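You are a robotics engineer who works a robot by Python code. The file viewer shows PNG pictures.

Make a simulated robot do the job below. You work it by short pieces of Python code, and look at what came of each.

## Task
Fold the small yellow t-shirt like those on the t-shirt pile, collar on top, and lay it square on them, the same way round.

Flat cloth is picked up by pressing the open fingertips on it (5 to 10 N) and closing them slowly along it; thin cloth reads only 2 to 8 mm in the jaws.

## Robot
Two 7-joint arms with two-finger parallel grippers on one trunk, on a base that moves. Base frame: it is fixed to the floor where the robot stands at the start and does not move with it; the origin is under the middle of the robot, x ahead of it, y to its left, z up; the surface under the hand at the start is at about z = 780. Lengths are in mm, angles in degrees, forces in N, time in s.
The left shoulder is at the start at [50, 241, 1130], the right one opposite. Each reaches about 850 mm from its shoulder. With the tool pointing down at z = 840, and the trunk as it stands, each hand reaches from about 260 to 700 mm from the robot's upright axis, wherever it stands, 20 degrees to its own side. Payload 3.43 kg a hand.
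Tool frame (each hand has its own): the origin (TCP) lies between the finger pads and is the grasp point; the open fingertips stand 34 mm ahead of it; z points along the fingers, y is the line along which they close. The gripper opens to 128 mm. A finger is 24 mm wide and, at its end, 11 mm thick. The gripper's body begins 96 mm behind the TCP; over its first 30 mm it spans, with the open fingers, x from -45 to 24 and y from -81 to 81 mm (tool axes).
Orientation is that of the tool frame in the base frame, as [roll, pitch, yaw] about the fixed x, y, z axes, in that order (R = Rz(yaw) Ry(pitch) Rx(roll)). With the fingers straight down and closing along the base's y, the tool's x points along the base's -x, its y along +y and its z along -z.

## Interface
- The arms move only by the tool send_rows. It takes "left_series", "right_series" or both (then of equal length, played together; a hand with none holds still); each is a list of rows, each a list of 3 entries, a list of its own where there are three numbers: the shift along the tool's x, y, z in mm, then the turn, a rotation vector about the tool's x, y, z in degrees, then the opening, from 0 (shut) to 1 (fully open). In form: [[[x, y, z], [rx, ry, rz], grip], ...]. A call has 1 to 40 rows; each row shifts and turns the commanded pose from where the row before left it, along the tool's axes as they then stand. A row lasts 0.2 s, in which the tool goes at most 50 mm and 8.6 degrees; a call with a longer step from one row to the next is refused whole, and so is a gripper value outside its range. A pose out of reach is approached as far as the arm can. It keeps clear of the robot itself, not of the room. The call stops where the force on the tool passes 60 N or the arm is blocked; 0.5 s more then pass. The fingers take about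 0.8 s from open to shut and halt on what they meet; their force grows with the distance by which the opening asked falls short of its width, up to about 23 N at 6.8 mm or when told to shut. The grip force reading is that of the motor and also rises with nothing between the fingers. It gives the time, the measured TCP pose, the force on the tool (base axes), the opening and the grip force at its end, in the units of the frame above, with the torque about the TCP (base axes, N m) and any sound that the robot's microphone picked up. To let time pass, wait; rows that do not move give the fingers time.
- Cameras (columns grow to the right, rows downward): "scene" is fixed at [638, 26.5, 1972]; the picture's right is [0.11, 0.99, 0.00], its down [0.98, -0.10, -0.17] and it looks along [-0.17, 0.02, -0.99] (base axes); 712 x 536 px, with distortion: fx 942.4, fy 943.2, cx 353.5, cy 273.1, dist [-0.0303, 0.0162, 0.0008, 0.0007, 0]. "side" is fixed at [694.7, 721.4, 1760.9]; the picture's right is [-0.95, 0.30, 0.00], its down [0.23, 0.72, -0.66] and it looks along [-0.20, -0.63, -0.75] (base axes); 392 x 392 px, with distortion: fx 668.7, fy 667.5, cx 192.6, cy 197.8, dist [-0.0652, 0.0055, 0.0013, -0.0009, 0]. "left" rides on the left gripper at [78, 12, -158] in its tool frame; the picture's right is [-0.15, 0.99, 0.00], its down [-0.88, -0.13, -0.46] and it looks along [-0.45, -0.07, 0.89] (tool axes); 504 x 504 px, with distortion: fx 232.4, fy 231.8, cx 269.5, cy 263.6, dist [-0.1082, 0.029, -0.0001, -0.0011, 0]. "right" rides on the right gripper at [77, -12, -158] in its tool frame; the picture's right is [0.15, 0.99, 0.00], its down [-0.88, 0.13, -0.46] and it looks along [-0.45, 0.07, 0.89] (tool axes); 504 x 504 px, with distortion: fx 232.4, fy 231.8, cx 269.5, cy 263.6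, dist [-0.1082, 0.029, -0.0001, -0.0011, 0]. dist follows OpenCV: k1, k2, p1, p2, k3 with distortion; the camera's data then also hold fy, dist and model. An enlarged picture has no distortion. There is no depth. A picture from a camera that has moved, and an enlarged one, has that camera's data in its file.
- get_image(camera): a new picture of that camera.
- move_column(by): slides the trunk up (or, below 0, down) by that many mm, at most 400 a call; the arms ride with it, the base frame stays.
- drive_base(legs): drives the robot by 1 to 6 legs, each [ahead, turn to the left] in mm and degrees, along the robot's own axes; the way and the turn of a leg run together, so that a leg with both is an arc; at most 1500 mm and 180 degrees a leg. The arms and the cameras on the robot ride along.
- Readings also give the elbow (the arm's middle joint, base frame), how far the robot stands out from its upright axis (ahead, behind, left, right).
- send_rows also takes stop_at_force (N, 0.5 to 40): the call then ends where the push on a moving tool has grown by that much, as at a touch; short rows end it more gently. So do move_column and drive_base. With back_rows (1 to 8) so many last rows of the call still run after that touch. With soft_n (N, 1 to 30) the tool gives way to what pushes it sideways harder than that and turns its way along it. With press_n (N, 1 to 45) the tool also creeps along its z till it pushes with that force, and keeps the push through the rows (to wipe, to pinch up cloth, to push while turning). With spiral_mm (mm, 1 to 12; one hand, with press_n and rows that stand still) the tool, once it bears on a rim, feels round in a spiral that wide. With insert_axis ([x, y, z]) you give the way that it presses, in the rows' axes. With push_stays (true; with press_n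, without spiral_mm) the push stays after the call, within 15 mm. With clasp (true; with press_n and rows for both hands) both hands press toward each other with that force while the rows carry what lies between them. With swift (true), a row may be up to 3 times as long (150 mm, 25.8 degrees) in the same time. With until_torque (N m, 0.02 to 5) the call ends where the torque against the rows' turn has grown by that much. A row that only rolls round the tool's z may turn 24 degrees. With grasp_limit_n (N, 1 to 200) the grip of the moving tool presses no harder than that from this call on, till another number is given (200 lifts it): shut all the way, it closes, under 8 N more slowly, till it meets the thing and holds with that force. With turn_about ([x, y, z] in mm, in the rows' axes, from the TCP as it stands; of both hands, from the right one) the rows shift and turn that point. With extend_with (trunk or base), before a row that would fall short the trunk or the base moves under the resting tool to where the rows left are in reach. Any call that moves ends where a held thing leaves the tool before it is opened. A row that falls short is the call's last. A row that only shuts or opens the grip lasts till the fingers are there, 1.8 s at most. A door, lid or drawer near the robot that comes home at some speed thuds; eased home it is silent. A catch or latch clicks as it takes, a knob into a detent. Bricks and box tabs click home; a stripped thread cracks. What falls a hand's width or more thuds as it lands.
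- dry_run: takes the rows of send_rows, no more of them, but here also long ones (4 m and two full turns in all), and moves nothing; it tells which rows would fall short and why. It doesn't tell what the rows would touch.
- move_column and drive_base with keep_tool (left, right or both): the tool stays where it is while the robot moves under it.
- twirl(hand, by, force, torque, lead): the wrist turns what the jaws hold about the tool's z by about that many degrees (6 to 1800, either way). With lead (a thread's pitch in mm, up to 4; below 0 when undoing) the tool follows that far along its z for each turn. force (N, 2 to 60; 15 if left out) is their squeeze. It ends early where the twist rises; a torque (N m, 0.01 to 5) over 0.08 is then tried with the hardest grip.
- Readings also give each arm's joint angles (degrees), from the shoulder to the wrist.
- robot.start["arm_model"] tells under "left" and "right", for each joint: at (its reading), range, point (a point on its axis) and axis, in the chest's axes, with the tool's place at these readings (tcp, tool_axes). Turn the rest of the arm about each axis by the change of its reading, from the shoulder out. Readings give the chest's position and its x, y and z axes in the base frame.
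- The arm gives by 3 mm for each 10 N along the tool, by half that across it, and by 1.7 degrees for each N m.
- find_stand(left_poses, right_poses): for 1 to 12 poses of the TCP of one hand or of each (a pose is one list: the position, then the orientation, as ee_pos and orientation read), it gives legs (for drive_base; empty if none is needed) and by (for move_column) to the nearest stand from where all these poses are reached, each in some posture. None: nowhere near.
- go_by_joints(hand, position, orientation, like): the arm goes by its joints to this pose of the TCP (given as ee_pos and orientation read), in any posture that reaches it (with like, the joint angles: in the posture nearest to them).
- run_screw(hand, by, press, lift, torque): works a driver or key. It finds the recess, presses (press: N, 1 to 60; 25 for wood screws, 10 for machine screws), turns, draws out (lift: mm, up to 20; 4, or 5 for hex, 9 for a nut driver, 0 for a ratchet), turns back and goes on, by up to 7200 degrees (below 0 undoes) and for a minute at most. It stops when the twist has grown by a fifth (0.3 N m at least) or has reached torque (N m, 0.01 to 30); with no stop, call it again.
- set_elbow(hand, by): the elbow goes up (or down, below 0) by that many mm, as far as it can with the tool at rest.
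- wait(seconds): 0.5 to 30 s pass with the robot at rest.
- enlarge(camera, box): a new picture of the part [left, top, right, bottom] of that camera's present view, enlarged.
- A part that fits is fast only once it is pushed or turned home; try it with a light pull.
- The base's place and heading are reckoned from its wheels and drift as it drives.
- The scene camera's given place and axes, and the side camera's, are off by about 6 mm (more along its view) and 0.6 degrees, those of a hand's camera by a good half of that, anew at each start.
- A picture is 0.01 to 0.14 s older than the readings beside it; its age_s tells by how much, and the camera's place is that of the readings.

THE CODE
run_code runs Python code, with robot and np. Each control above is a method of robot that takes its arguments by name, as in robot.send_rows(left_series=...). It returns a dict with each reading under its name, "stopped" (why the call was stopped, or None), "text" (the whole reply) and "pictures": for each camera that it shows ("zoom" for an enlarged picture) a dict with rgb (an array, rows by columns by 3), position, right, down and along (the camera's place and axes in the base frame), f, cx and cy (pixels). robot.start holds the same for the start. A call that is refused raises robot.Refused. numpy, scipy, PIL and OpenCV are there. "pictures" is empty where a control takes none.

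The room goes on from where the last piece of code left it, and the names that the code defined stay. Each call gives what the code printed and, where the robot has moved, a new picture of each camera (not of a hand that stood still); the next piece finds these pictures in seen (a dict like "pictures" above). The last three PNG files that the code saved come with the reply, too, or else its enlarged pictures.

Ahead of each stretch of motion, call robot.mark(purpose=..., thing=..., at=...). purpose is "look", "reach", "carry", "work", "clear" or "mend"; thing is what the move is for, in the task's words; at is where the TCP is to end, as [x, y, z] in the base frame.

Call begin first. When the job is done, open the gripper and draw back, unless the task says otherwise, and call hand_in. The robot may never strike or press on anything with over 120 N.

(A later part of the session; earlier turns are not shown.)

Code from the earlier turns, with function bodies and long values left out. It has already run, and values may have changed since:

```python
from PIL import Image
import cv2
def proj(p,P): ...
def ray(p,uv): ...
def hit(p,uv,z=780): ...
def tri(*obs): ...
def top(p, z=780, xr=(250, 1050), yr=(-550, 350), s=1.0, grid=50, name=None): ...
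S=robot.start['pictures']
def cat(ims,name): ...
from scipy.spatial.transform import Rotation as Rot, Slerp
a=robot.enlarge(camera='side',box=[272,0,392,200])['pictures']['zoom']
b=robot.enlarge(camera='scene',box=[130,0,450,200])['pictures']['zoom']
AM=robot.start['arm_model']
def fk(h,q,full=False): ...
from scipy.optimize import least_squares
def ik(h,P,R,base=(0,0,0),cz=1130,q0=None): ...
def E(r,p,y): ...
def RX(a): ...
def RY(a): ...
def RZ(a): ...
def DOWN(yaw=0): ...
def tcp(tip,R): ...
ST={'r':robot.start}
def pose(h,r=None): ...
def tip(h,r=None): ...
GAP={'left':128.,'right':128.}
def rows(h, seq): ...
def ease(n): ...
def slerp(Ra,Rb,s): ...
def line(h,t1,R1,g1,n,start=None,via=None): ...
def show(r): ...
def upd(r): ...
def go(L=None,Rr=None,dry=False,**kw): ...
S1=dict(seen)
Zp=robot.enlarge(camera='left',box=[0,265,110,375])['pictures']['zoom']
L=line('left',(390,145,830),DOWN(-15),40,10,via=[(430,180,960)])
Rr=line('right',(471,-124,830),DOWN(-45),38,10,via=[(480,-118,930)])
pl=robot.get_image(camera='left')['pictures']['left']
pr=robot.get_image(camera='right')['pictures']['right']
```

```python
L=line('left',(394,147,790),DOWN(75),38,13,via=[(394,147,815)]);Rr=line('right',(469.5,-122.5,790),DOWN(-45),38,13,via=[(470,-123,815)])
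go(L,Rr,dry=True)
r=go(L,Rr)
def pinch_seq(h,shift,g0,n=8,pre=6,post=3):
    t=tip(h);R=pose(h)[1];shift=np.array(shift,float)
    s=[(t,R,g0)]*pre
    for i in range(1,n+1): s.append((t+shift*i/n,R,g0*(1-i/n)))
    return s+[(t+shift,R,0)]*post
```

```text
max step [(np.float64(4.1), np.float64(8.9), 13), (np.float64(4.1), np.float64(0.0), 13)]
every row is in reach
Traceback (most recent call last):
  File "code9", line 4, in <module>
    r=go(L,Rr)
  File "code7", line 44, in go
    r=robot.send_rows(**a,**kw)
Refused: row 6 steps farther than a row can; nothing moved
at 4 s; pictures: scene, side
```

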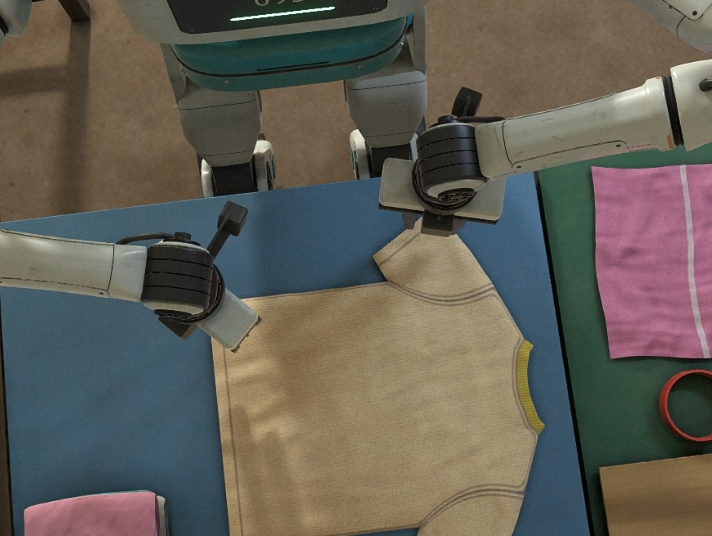

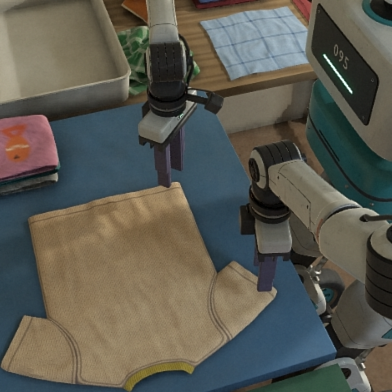

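```python
def ease(n,k=0.5):
    s=np.arange(1,n+1)/n;return k*(0.5-0.5*np.cos(np.pi*s))+(1-k)*s
def line(h,t1,R1,g1,n,start=None,via=None,k=0.5):
    t0,R0,g0=start or (tip(h),pose(h)[1],GAP[h]);t0=np.array(t0,float);t1=np.array(t1,float);out=[]
    for s,u in zip(ease(n,k),ease(n,0)):
        pts=[t0]+[np.array(v,float) for v in (via or [])]+[t1]
        while len(pts)>1: pts=[pts[i]*(1-s)+pts[i+1]*s for i in range(len(pts)-1)]
        out.append((pts[0],slerp(R0,R1,u),g0+(g1-g0)*u))
    return out
def pinch_seq(h,shift,g0,n=8,pre=6,post=3):
    t=tip(h);R=pose(h)[1];shift=np.array(shift,float)
    s=[(t,R,g0)]*pre
    for i in range(1,n+1): s.append((t+shift*i/n,R,g0*(1-i/n)))
    return s+[(t+shift,R,0)]*post
L=line('left',(394,147,790),DOWN(75),38,11,via=[(394,147,815)]);Rr=line('right',(469.5,-122.5,790),DOWN(-45),38,11,via=[(470,-123,815)])
r=go(L,Rr)
```

```text
stopped: None clock 6.4 base [79.5, -0.2, 0.1] chest [79.6, 0.3, 1129.8]
left tip [394.5 147.  789.8] [-180.0, -0.1, -105.3] F [-0.2, 1.3, 2.5] gap 40.3 gf 0.0 q [106.2, 37.7, -122.9, 130.9, -95.1, 64.4, -14.6]
right tip [ 469.3 -122.   789.9] [179.9, 0.0, 135.1] F [0.0, 0.1, 0.0] gap 37.8 gf 0.0 q [92.9, 35.1, -106.7, 114.0, -94.0, 75.2, -56.0]
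["left joints allow a turn about the tool's z of: [150.0, -190.0]", "right joints allow a turn about the tool's z of: [230.0, -110.0]"]
at 6 s; pictures: scene, right, left, side
```

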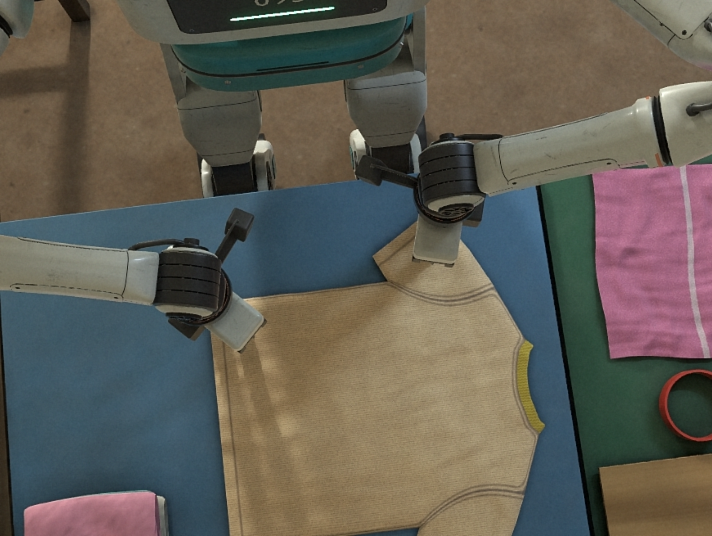

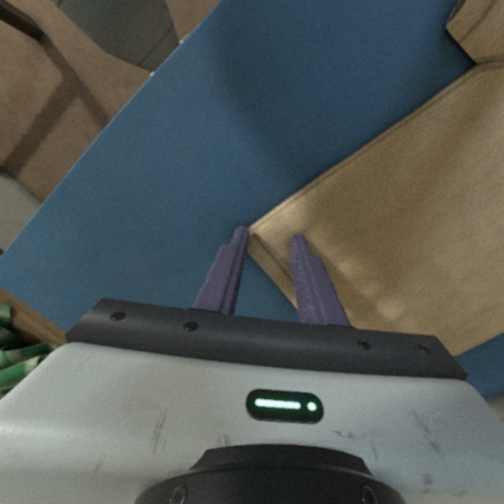

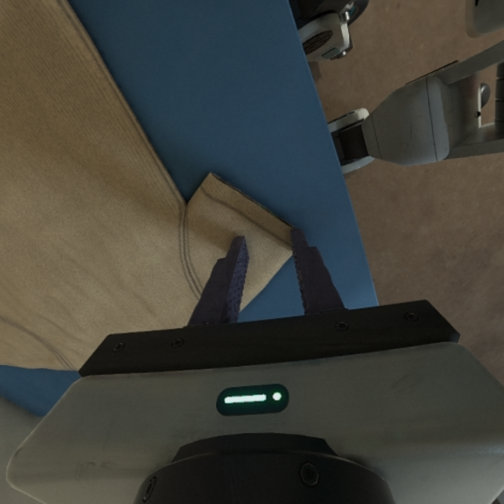

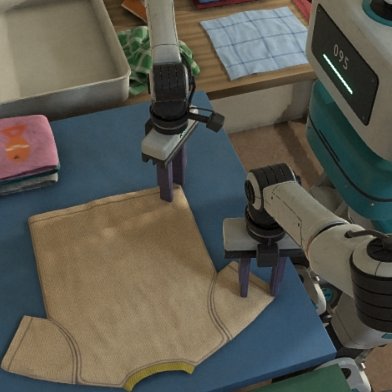

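```python
def overlay(h,box=(200,180,340,320),zs=(782,)):
    p=robot.enlarge(camera=h,box=list(box))['pictures']['zoom'];im=p['rgb'].copy()
    P,R=pose(h);g=ST['r'][h+'_finger_gap'];t=tip(h)
    for dz,col in [(0,(255,0,0))]+[(z-t[2],(0,255,0)) for z in zs]:
        for s in (-1,1):
            q=[t+R@np.array([x,s*(g/2+y),0])+[0,0,dz] for x,y in ((-12,0),(12,0),(12,11),(-12,11))]
            cv2.polylines(im,[proj(p,q).round().astype(np.int32)],True,col,1)
    return p,im
p1,i1=overlay('left');p2,i2=overlay('right');cat([i1,i2],'t1.png')
pl2=robot.get_image(camera='left')['pictures']['left'];pr2=robot.get_image(camera='right')['pictures']['right']
print(tri((pl,(268,202)),(S1['left'],(150,80))))
print('sleeve lower corner',tri((pl2,(211,172)),(S1['left'],(115,124)),(pr2,(446,26))))
print('armpit',tri((pl2,(186,204)),(S1['left'],(131,143)),(pr2,(474,62))))
cat([top(pl2,783,(330,530),(50,250),3,25),top(pr2,783,(400,600),(-200,0),3,25)],'t2.png')
```

```text
(array([365.52925076, 153.73276259, 773.96435613]), [1.0, 1.0])
sleeve lower corner (array([415.17758339,  72.12666059, 777.71371334]), [0.6, 1.4, 1.9])
armpit (array([449.29755691,  86.99413233, 773.55634835]), [1.8, 1.7, 3.4])
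at 6 s; pictures: t1.png, t2.png
```

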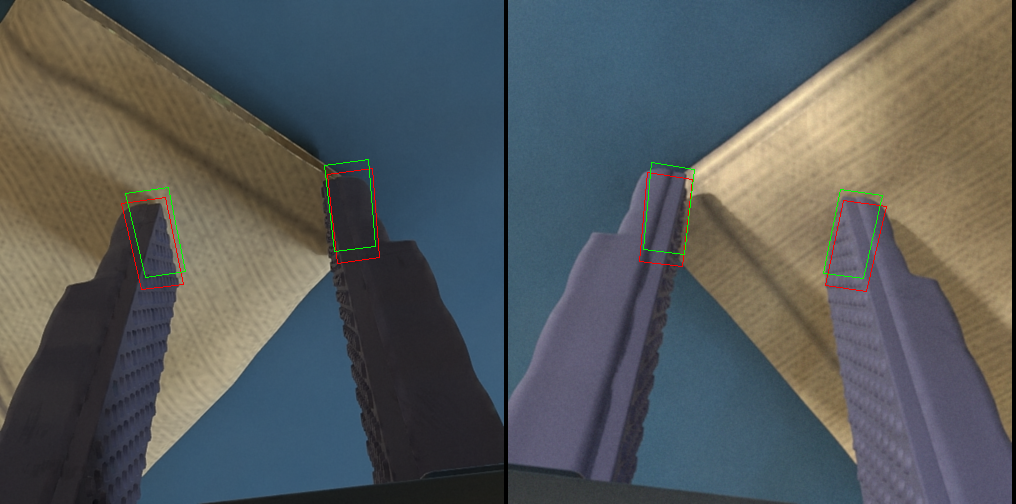

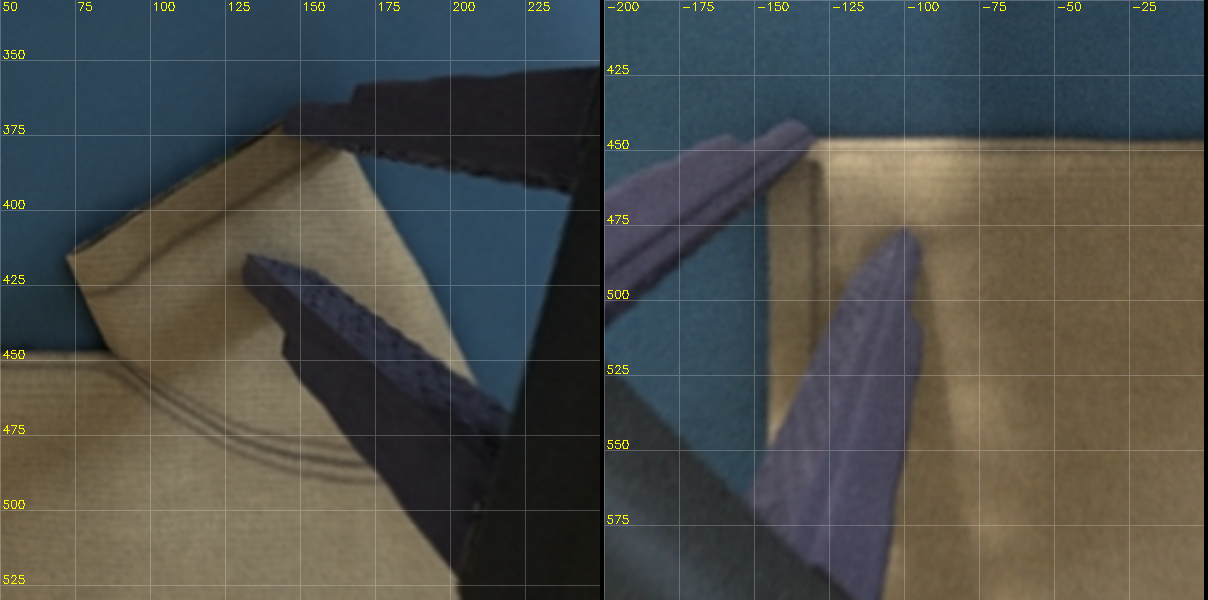

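```python
dl=np.array([.965,-.26,0]);dr=np.array([.707,.707,0])
def press_seq(h,shift,n=7):
    t=tip(h);R=pose(h)[1];return [(t+np.array(shift,float),R,GAP[h])]*n
r=go(press_seq('left',dl*5),press_seq('right',dr*3),press_n=7,push_stays=True)
```

```text
stopped: None clock 8.4 base [79.5, -0.2, 0.1] chest [79.0, 0.3, 1129.8]
left tip [399.3 146.2 783.6] [-179.9, -0.1, -105.3] F [-0.1, 2.8, 2.6] gap 37.2 gf 0.6 q [105.1, 37.2, -123.1, 129.5, -95.8, 63.9, -15.2]
right tip [ 471.7 -120.4  782. ] [179.9, 0.1, 135.1] F [-1.1, -0.3, 7.3] gap 37.8 gf 0.1 q [91.9, 34.4, -107.1, 112.9, -95.0, 74.7, -56.1]
["left joints allow a turn about the tool's z of: [150.0, -190.0]", "right joints allow a turn about the tool's z of: [230.0, -110.0]"]
at 9 s; pictures: scene, right, left, side
```

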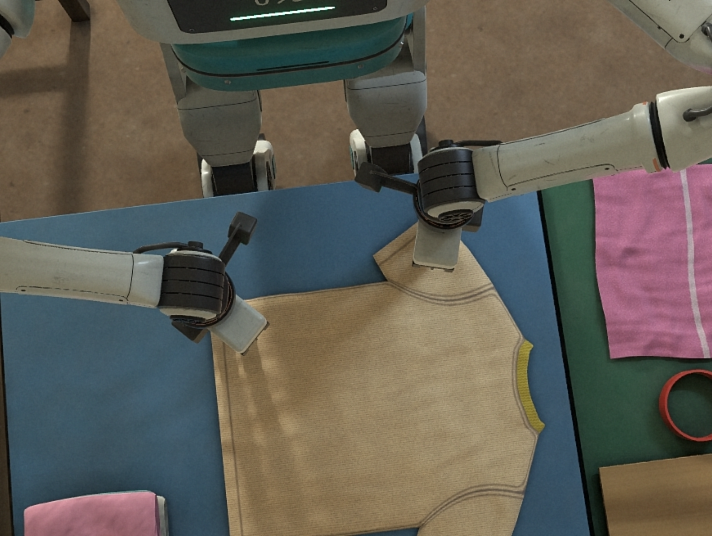

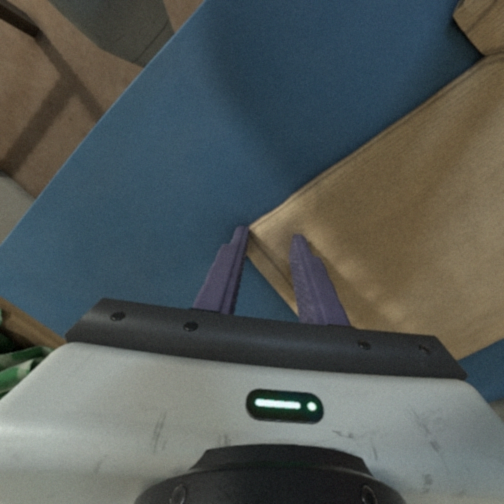

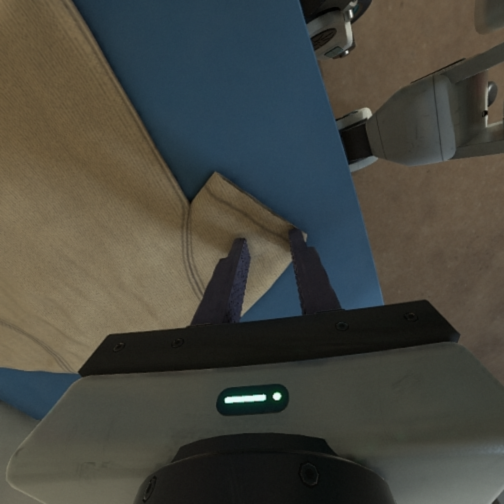

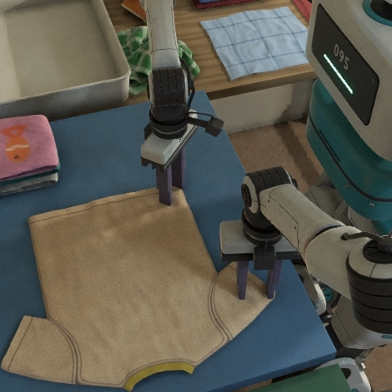

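```python
r=go(pinch_seq('left',dl*15,38,n=8,pre=4,post=3),pinch_seq('right',dr*15,38,n=8,pre=4,post=3),press_n=8)
a=robot.enlarge(camera='left',box=[190,160,350,320])['pictures']['zoom'];b=robot.enlarge(camera='right',box=[190,160,350,320])['pictures']['zoom']
c=robot.enlarge(camera='side',box=[130,170,300,340])['pictures']['zoom']
cat([a['rgb'],b['rgb'],c['rgb']],'t1.png')
```

```text
stopped: None clock 11.7 base [79.5, -0.2, 0.1] chest [78.8, 0.2, 1129.7]
left tip [413.3 141.9 782.7] [-179.9, -0.3, -105.3] F [-3.5, 2.0, 8.2] gap 4.0 gf 3.5 q [104.5, 36.4, -122.3, 126.4, -94.4, 63.9, -17.6]
right tip [ 482.1 -109.8  782. ] [-180.0, 0.4, 135.0] F [-0.9, -1.5, 7.1] gap 4.4 gf 3.9 q [91.6, 31.8, -106.5, 109.7, -94.4, 75.1, -56.6]
["left joints allow a turn about the tool's z of: [150.0, -190.0]", "right joints allow a turn about the tool's z of: [230.0, -110.0]"]
at 12 s; pictures: scene, right, left, side, t1.png
```

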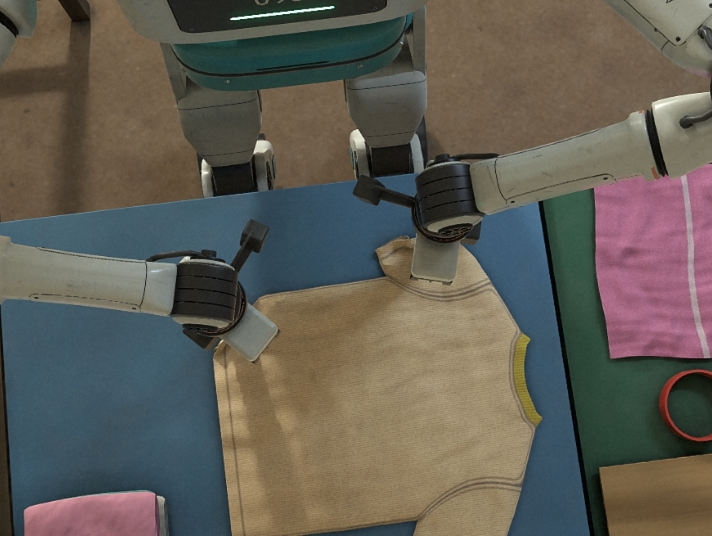

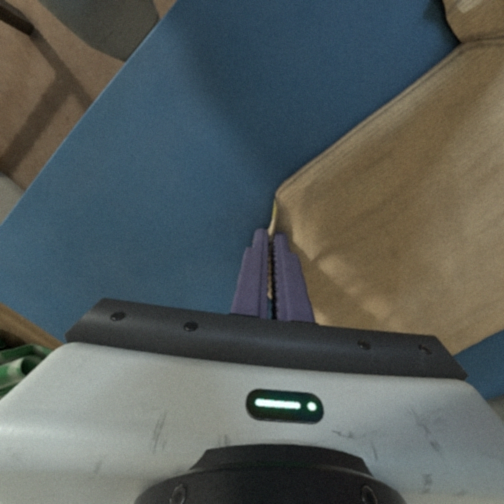

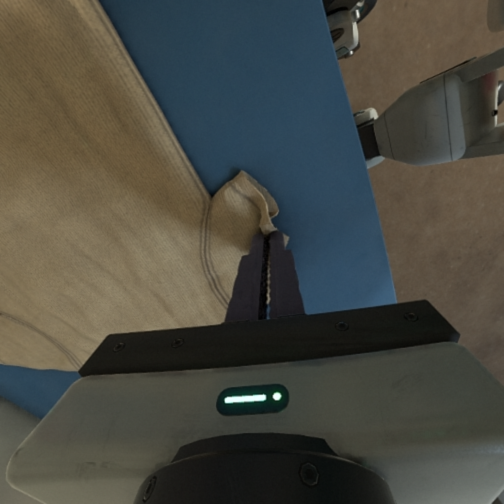

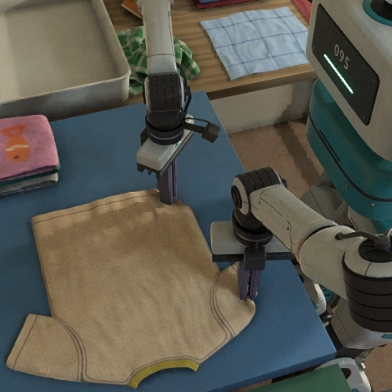

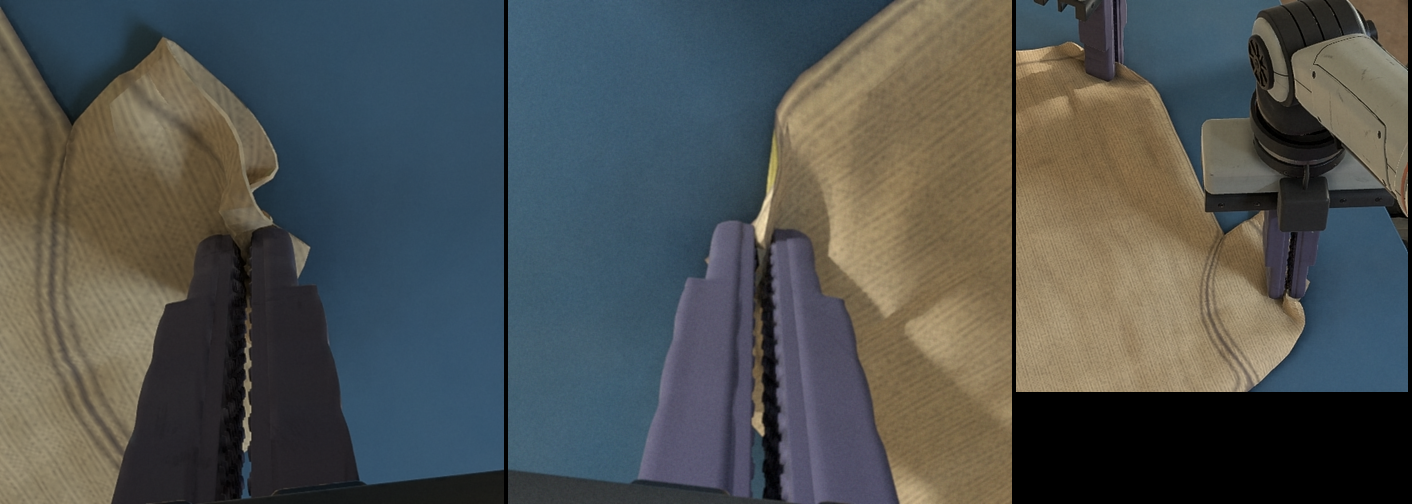

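```python
def tops(name='t1.png',z=783,xr=(330,880),yr=(-220,320),s=1.4,cams=('scene','side'),grid=50):
    ims=[top(robot.get_image(camera=c)['pictures'][c],z,xr,yr,s,grid) for c in cams];cat(ims,name)
tops()
```

```text
at 12 s; pictures: t1.png
```

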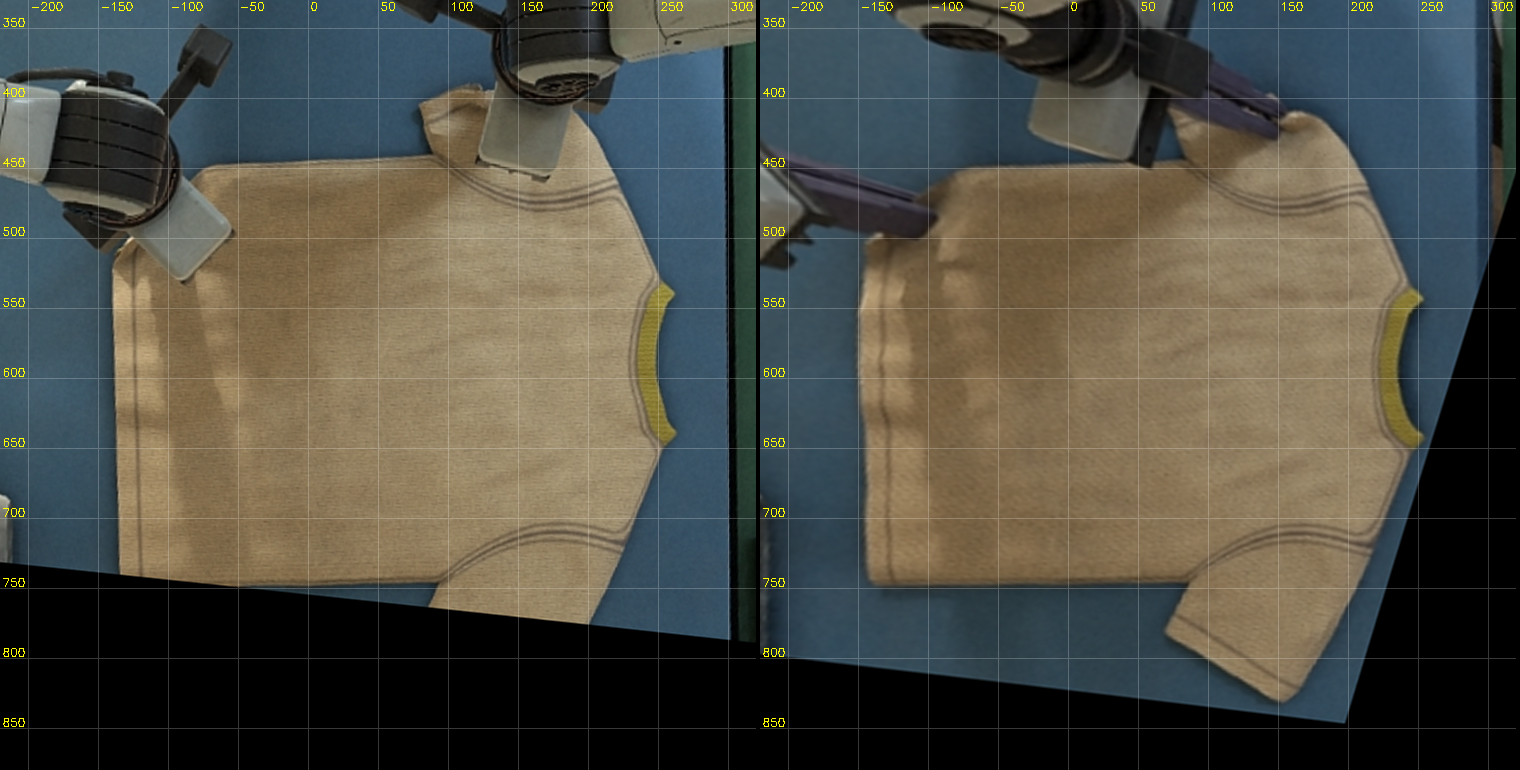

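```python
sc=robot.get_image(camera='scene')['pictures']['scene']
print('cam tips',hit(sc,(354,188),990),hit(sc,(262,222),990))
def arc(h,t1,height,n,yaw0,yaw1,tilt0=0,tilt1=0,axis='y',gap=0,k=0.5):
    t0=tip(h);t1=np.array(t1,float);out=[]
    for s,u in zip(ease(n,k),ease(n,0)):
        ph=np.pi*s;w=(1-np.cos(ph))/2
        t=t0+(t1-t0)*w;t[2]=t0[2]+(t1[2]-t0[2])*s+height*np.sin(ph)
        T=(RY if axis=='y' else RX)(tilt0+(tilt1-tilt0)*u)
        out.append((t,T@DOWN(yaw0+(yaw1-yaw0)*u),gap))
    return out
L=arc('left',(592,142,806),76,16,75,80,0,15);Rr=arc('right',(536,-110,800),24,16,-45,-135,0,15)
go(L,Rr,dry=True)
```

```text
cam tips [375.7486788   55.02087681 990.        ] [402.50450482 -46.68881956 990.        ]
max step [(np.float64(23.2), np.float64(1.2), 16), (np.float64(7.6), np.float64(5.8), 16)]
every row is in reach
at 12 s; pictures: scene, side
```

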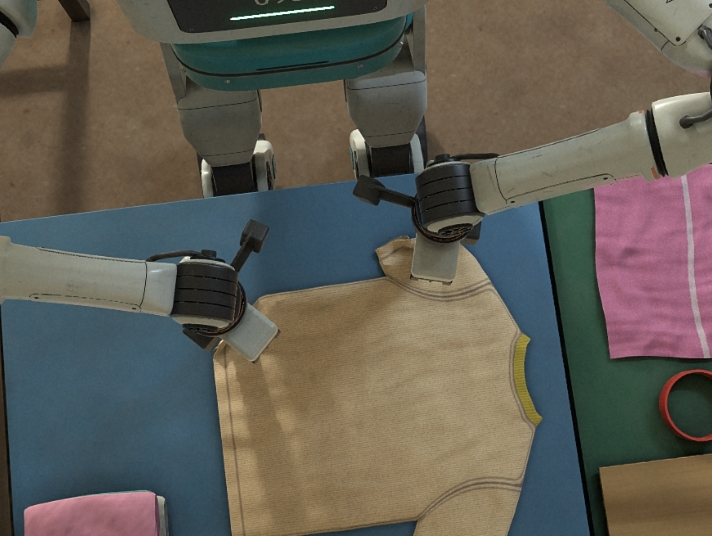

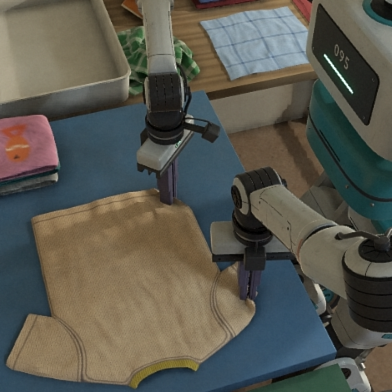

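```python
robot.mark(purpose='work',thing='fold the near side of the yellow t-shirt in',at=[601,142,839])
r=go(L,Rr)
tops()
a=robot.enlarge(camera='left',box=[150,120,390,360])['pictures']['zoom'];b=robot.enlarge(camera='right',box=[150,120,390,360])['pictures']['zoom']
c=robot.enlarge(camera='side',box=[60,170,280,390])['pictures']['zoom']
cat([a['rgb'],b['rgb'],c['rgb']],'t2.png')
```

```text
stopped: None clock 15.4 base [79.5, -0.2, 0.1] chest [79.4, 0.1, 1129.6]
left tip [592.9 141.8 804. ] [165.3, -2.5, -99.7] F [-0.9, 0.9, 3.0] gap 3.6 gf 3.1 q [94.4, 17.2, -112.7, 60.9, -65.9, 85.1, -61.1]
right tip [ 536.2 -109.8  796.4] [-168.9, 10.7, 46.0] F [1.8, 1.5, -0.2] gap 4.2 gf 3.8 q [90.8, 21.9, -104.9, 77.6, -73.4, 84.8, 8.1]
["left joints allow a turn about the tool's z of: [110.0, -240.0]", "right joints allow a turn about the tool's z of: [170.0, -180.0]"]
at 15 s; pictures: scene, right, left, side, t1.png, t2.png
```

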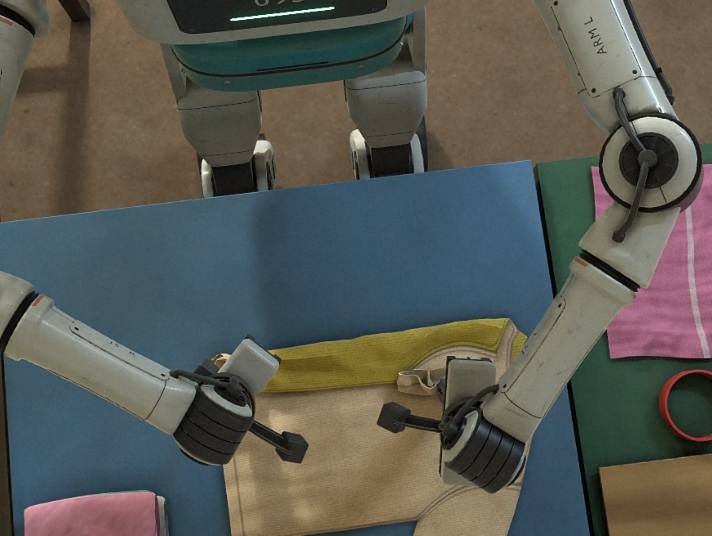

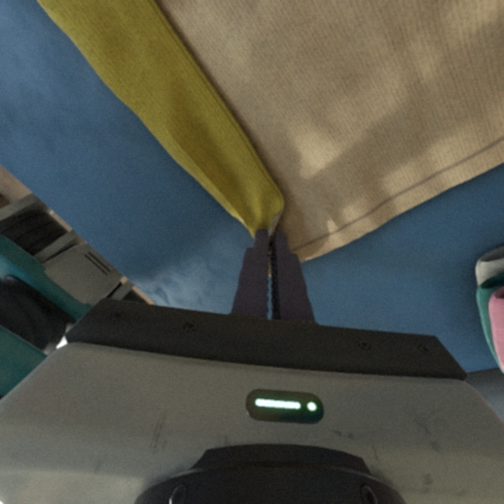

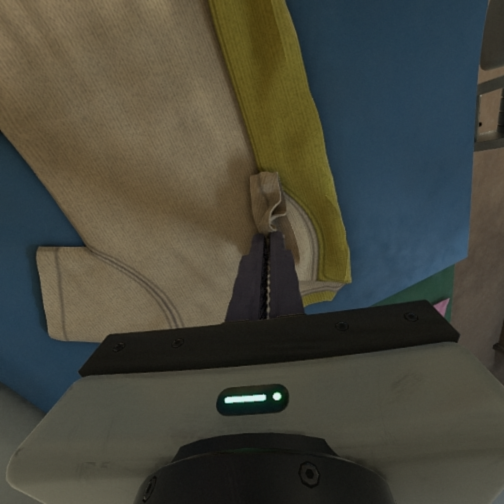

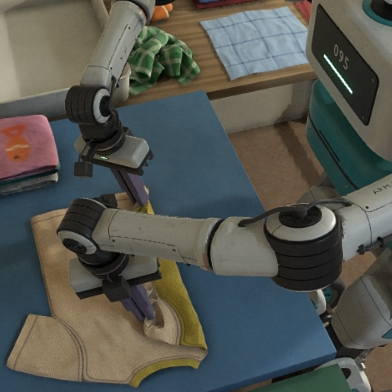

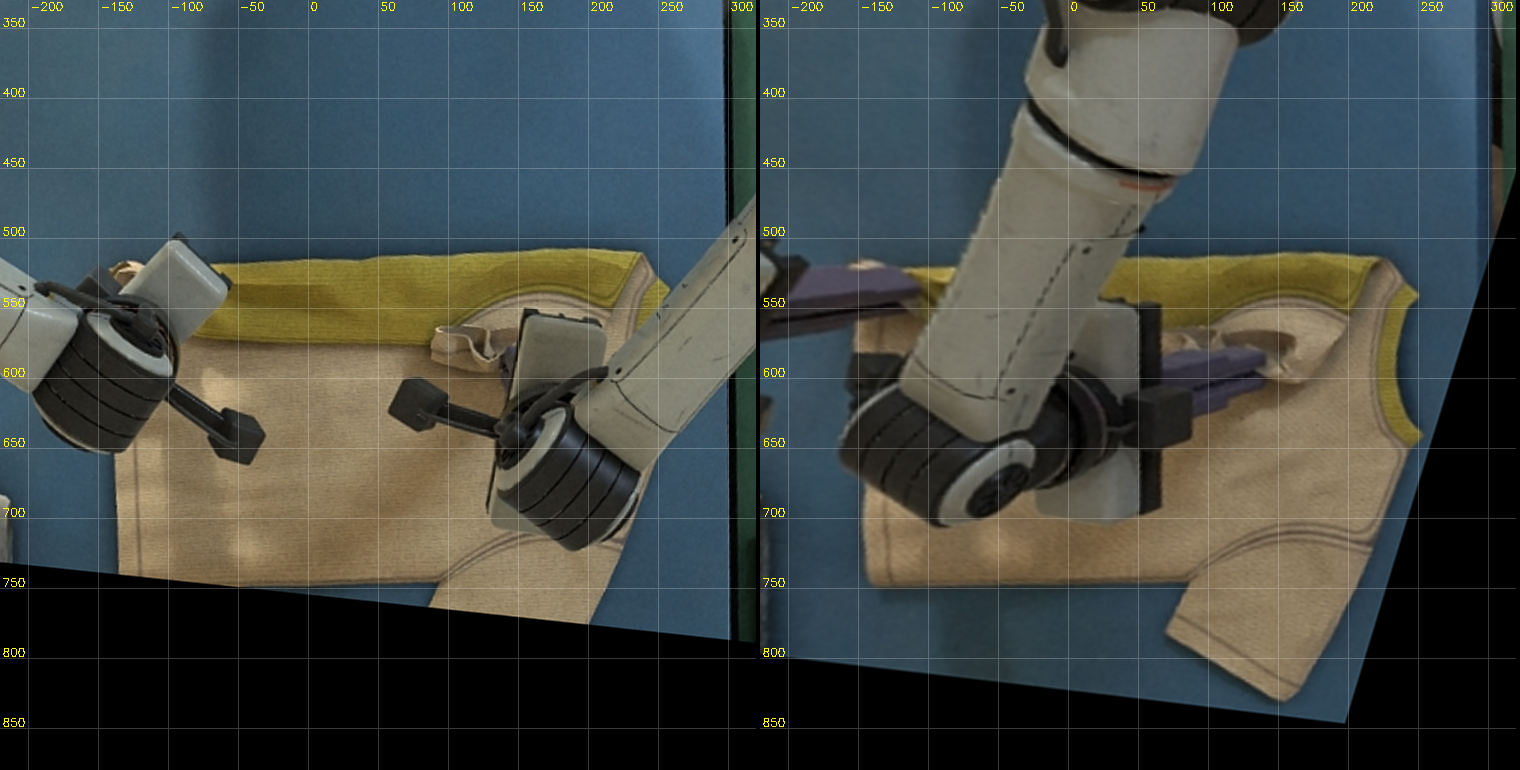

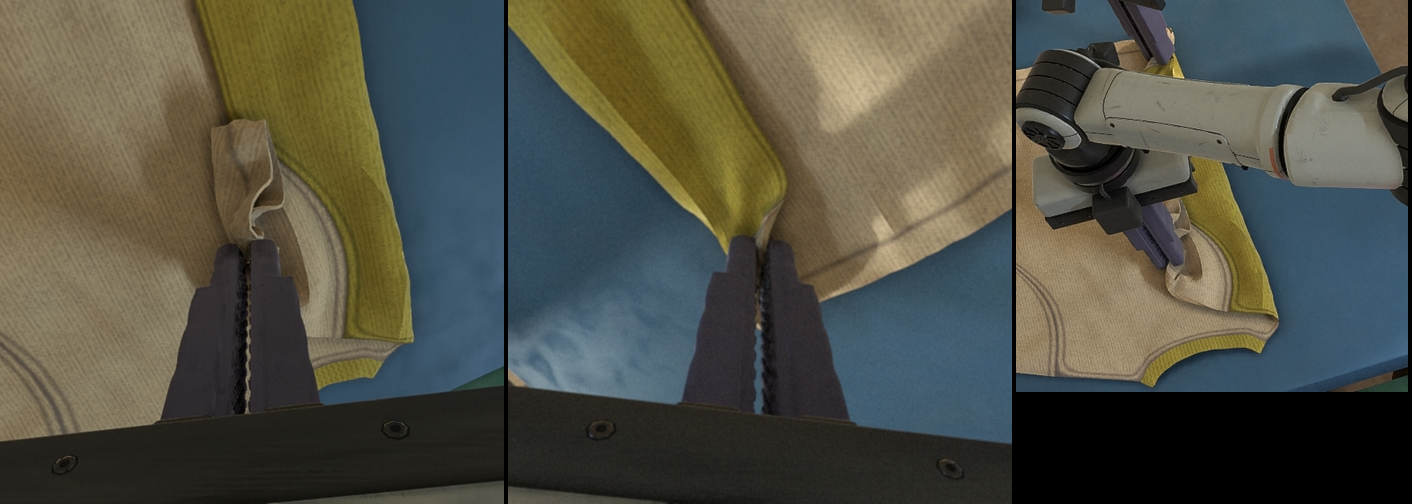

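```python
def chain(h,steps,start=None):
    cur=start or (tip(h),pose(h)[1],GAP[h]);out=[]
    for st in steps:
        t,R,g,n=st[:4];kw=st[4] if len(st)>4 else {'k':0}
        out+=line(h,t,R,g,n,start=cur,**kw);cur=out[-1]
    return out
robot.mark(purpose='clear',thing='near flap of the yellow t-shirt',at=[680,150,905])
RL=pose('left')[1];RR=pose('right')[1]
L=chain('left',[((604,143,804),RL,26,3),((645,150,804),RY(8)@DOWN(82),30,4),((668,152,875),DOWN(90),36,4,{'via':[(664,152,815)],'k':0.3})])
Rr=chain('right',[((544,-117,799),RR,26,3),((572,-138,800),RY(8)@DOWN(-135),30,4),((600,-140,875),DOWN(-135),36,4,{'via':[(586,-146,815)],'k':0.3})])
go(L,Rr,dry=True)
r=go(L,Rr)
tops()
```

```text
max step [(np.float64(24.2), np.float64(2.8), 11), (np.float64(25.6), np.float64(2.0), 11)]
every row is in reach
stopped: None clock 18.2 base [79.5, -0.2, 0.1] chest [79.5, 0.2, 1129.5]
left tip [668.5 152.6 874.3] [179.8, 0.2, -90.0] F [-1.1, 1.6, 0.9] gap 35.0 gf 0.0 q [103.1, 17.8, -113.5, 60.3, -69.3, 80.2, -52.1]
right tip [ 600.4 -139.8  875.2] [-180.0, 0.0, 45.0] F [0.1, 0.4, 0.3] gap 36.5 gf 0.1 q [100.2, 28.1, -102.5, 83.5, -80.1, 83.6, 8.9]
["left joints allow a turn about the tool's z of: [120.0, -230.0]", "right joints allow a turn about the tool's z of: [180.0, -180.0]"]
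at 18 s; pictures: scene, right, left, side, t1.png
```

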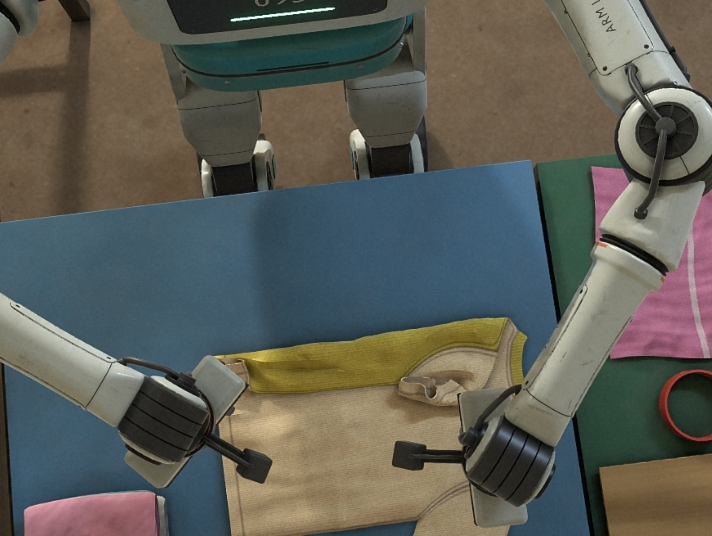

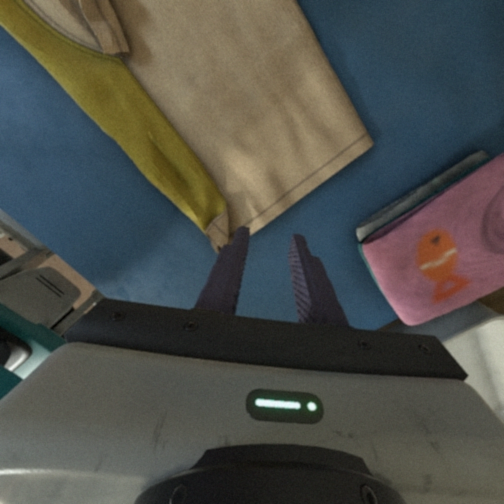

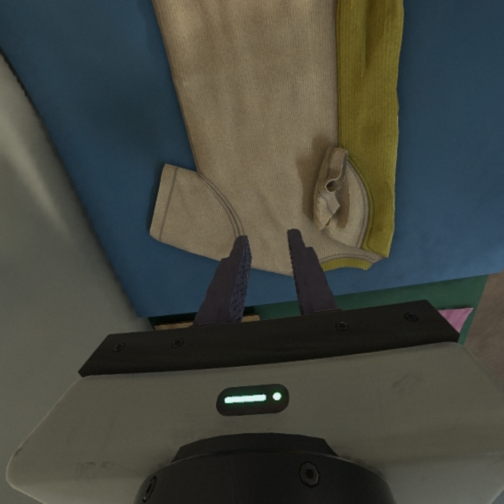

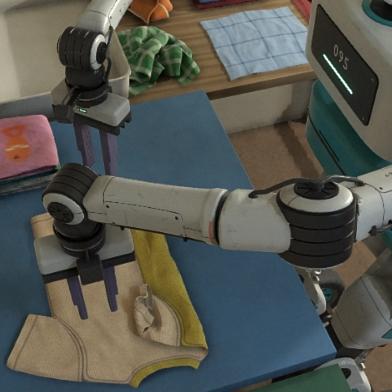

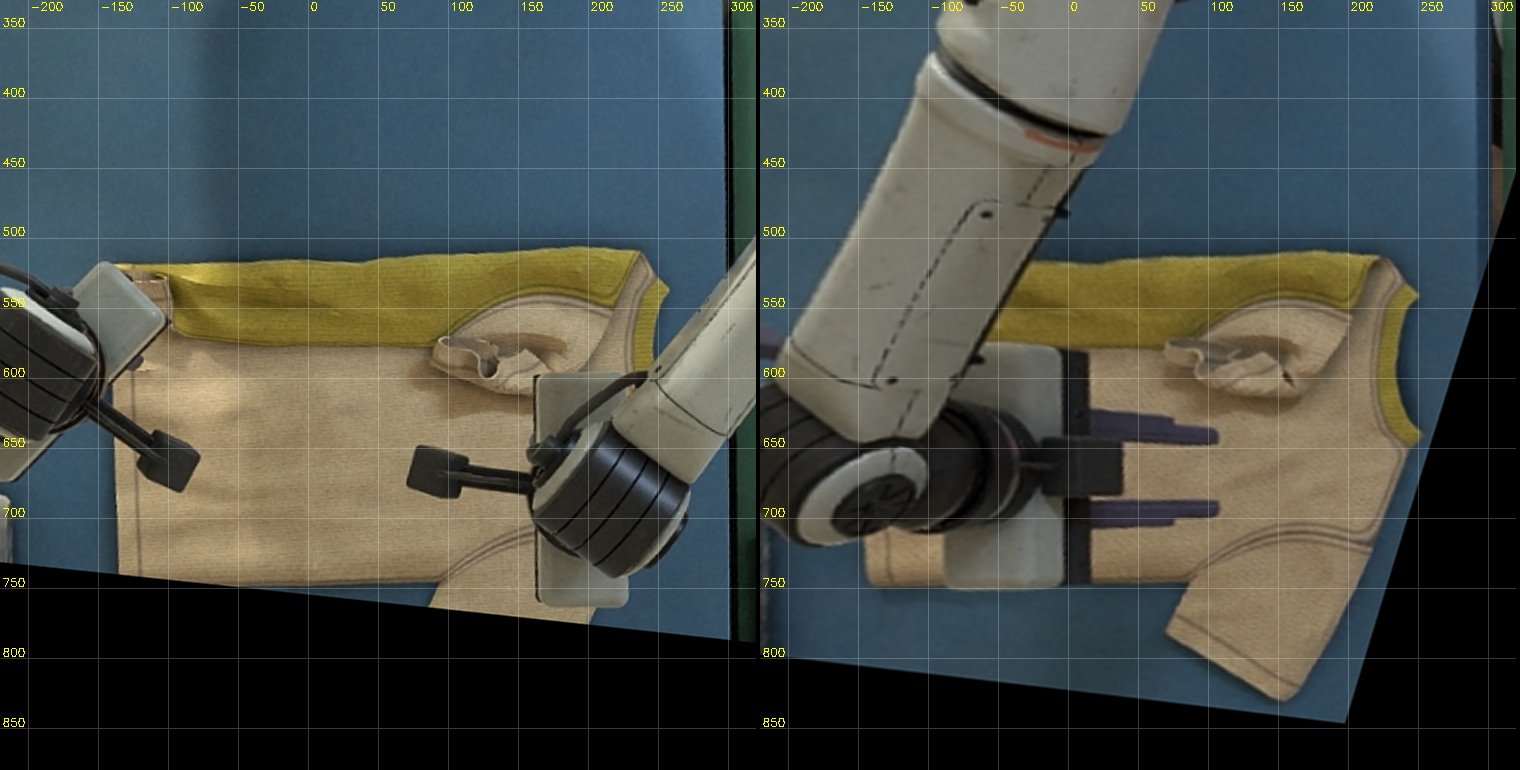

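```python
a=robot.enlarge(camera='left',box=[280,130,400,250])['pictures']['zoom'];b=robot.enlarge(camera='right',box=[165,170,265,270])['pictures']['zoom']
c=robot.enlarge(camera='side',box=[115,265,205,355])['pictures']['zoom'];d=robot.enlarge(camera='right',box=[50,0,170,120])['pictures']['zoom']
e=robot.enlarge(camera='scene',box=[380,330,500,420])['pictures']['zoom'];f=robot.enlarge(camera='right',box=[340,130,504,340])['pictures']['zoom']
cat([a['rgb'],b['rgb'],c['rgb']],'t1.png');cat([d['rgb'],e['rgb'],f['rgb']],'t2.png')
Zpile=f
Image.fromarray(top(f,822,(620,950),(-480,-150),2.0)).save('t3.png')
```

```text
at 18 s; pictures: t1.png, t2.png, t3.png
```

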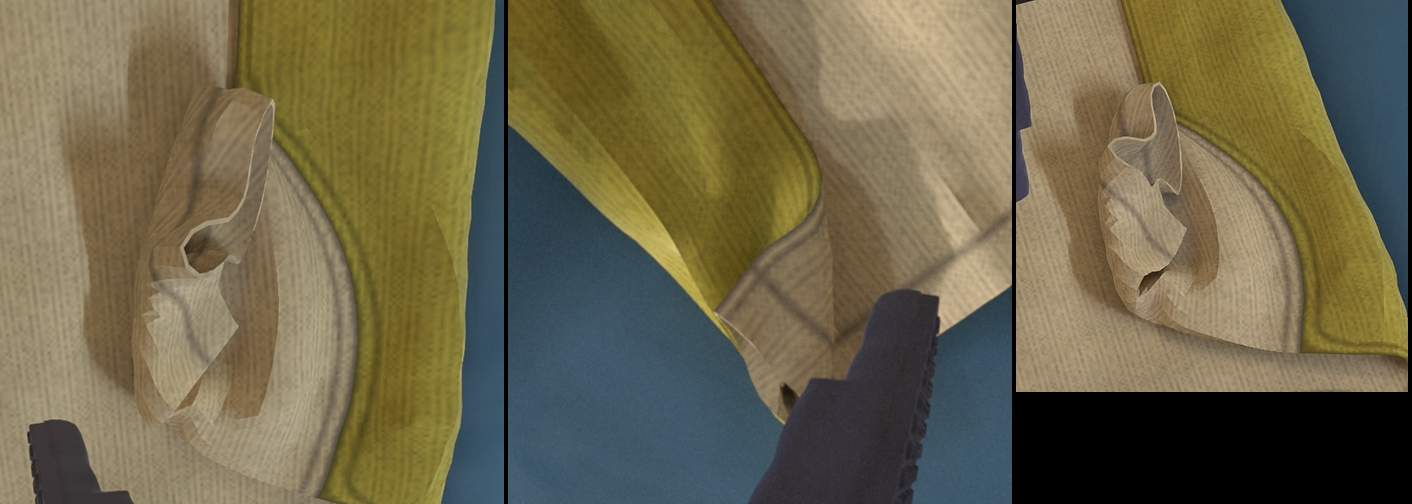

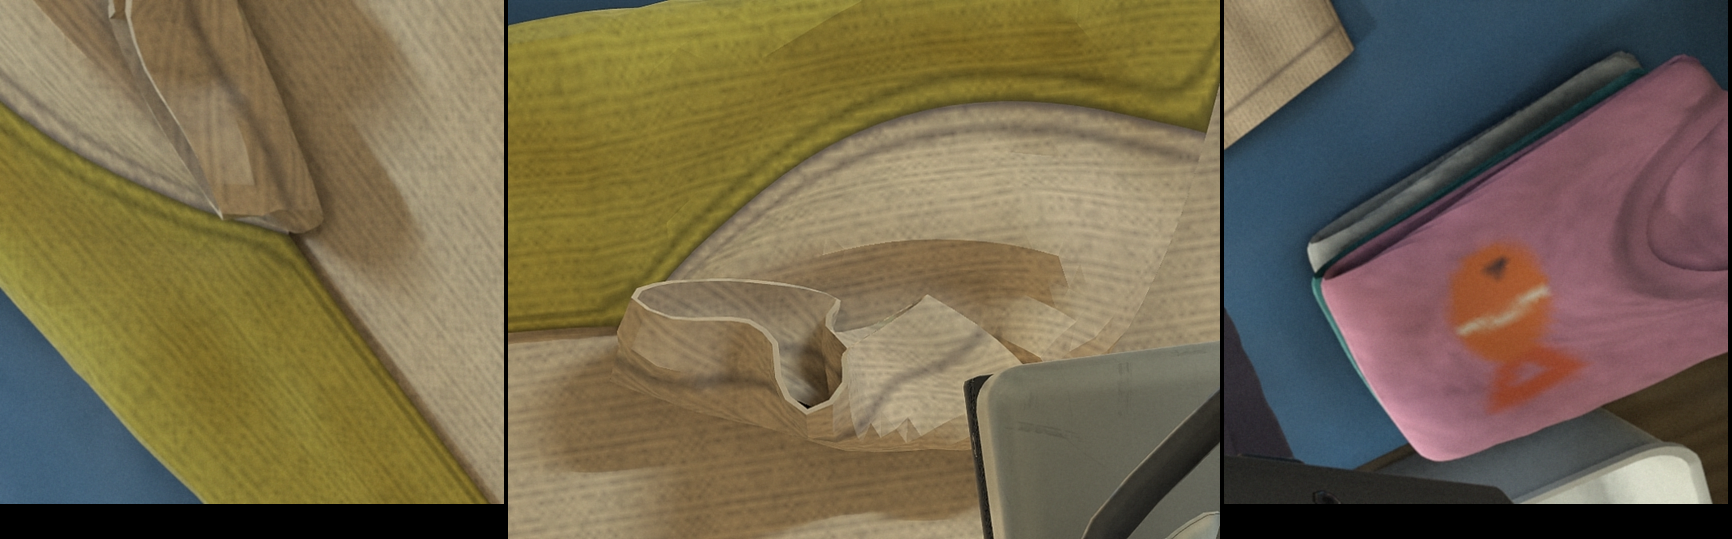

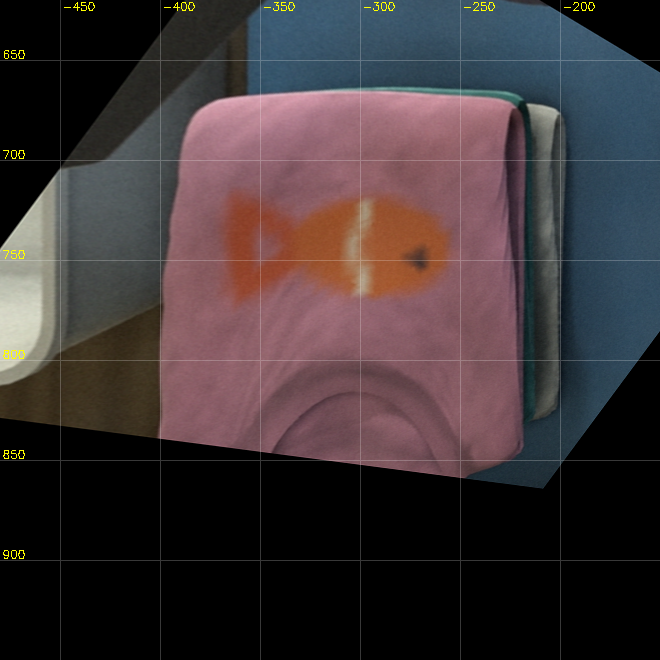

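```python
print('tip',tri((a,(238,325)),(c,(170,229)),(e,(418,296))))
print('cuff low',tri((a,(273,101)),(c,(144,83)),(e,(126,295))))
print('cuff mid',tri((a,(183,247)),(c,(93,145)),(e,(300,410))))
print('shoulder seam',tri((a,(330,497)),(c,(287,352)),(e,(697,131))))
g=robot.enlarge(camera='scene',box=[195,335,285,415])['pictures']['zoom']
h_=robot.enlarge(camera='side',box=[105,180,175,250])['pictures']['zoom']
cat([g['rgb'],h_['rgb']],'t1.png')
cat([top(b,790,(490,610),(-170,-50),5,25),top(g,790,(490,610),(-170,-50),5,25)],'t2.png')
```

```text
tip (array([582.46099051, 150.21437123, 797.16525501]), [3.3, 1.4, 3.9])
cuff low (array([576.40771218,  90.08005174, 809.11042165]), [2.7, 1.0, 2.9])
cuff mid (array([603.8319562 , 120.89660484, 823.20874461]), [3.1, 0.9, 3.5])
shoulder seam (array([553.56660837, 212.63721875, 794.29721999]), [3.0, 1.8, 4.3])
at 18 s; pictures: t1.png, t2.png
```

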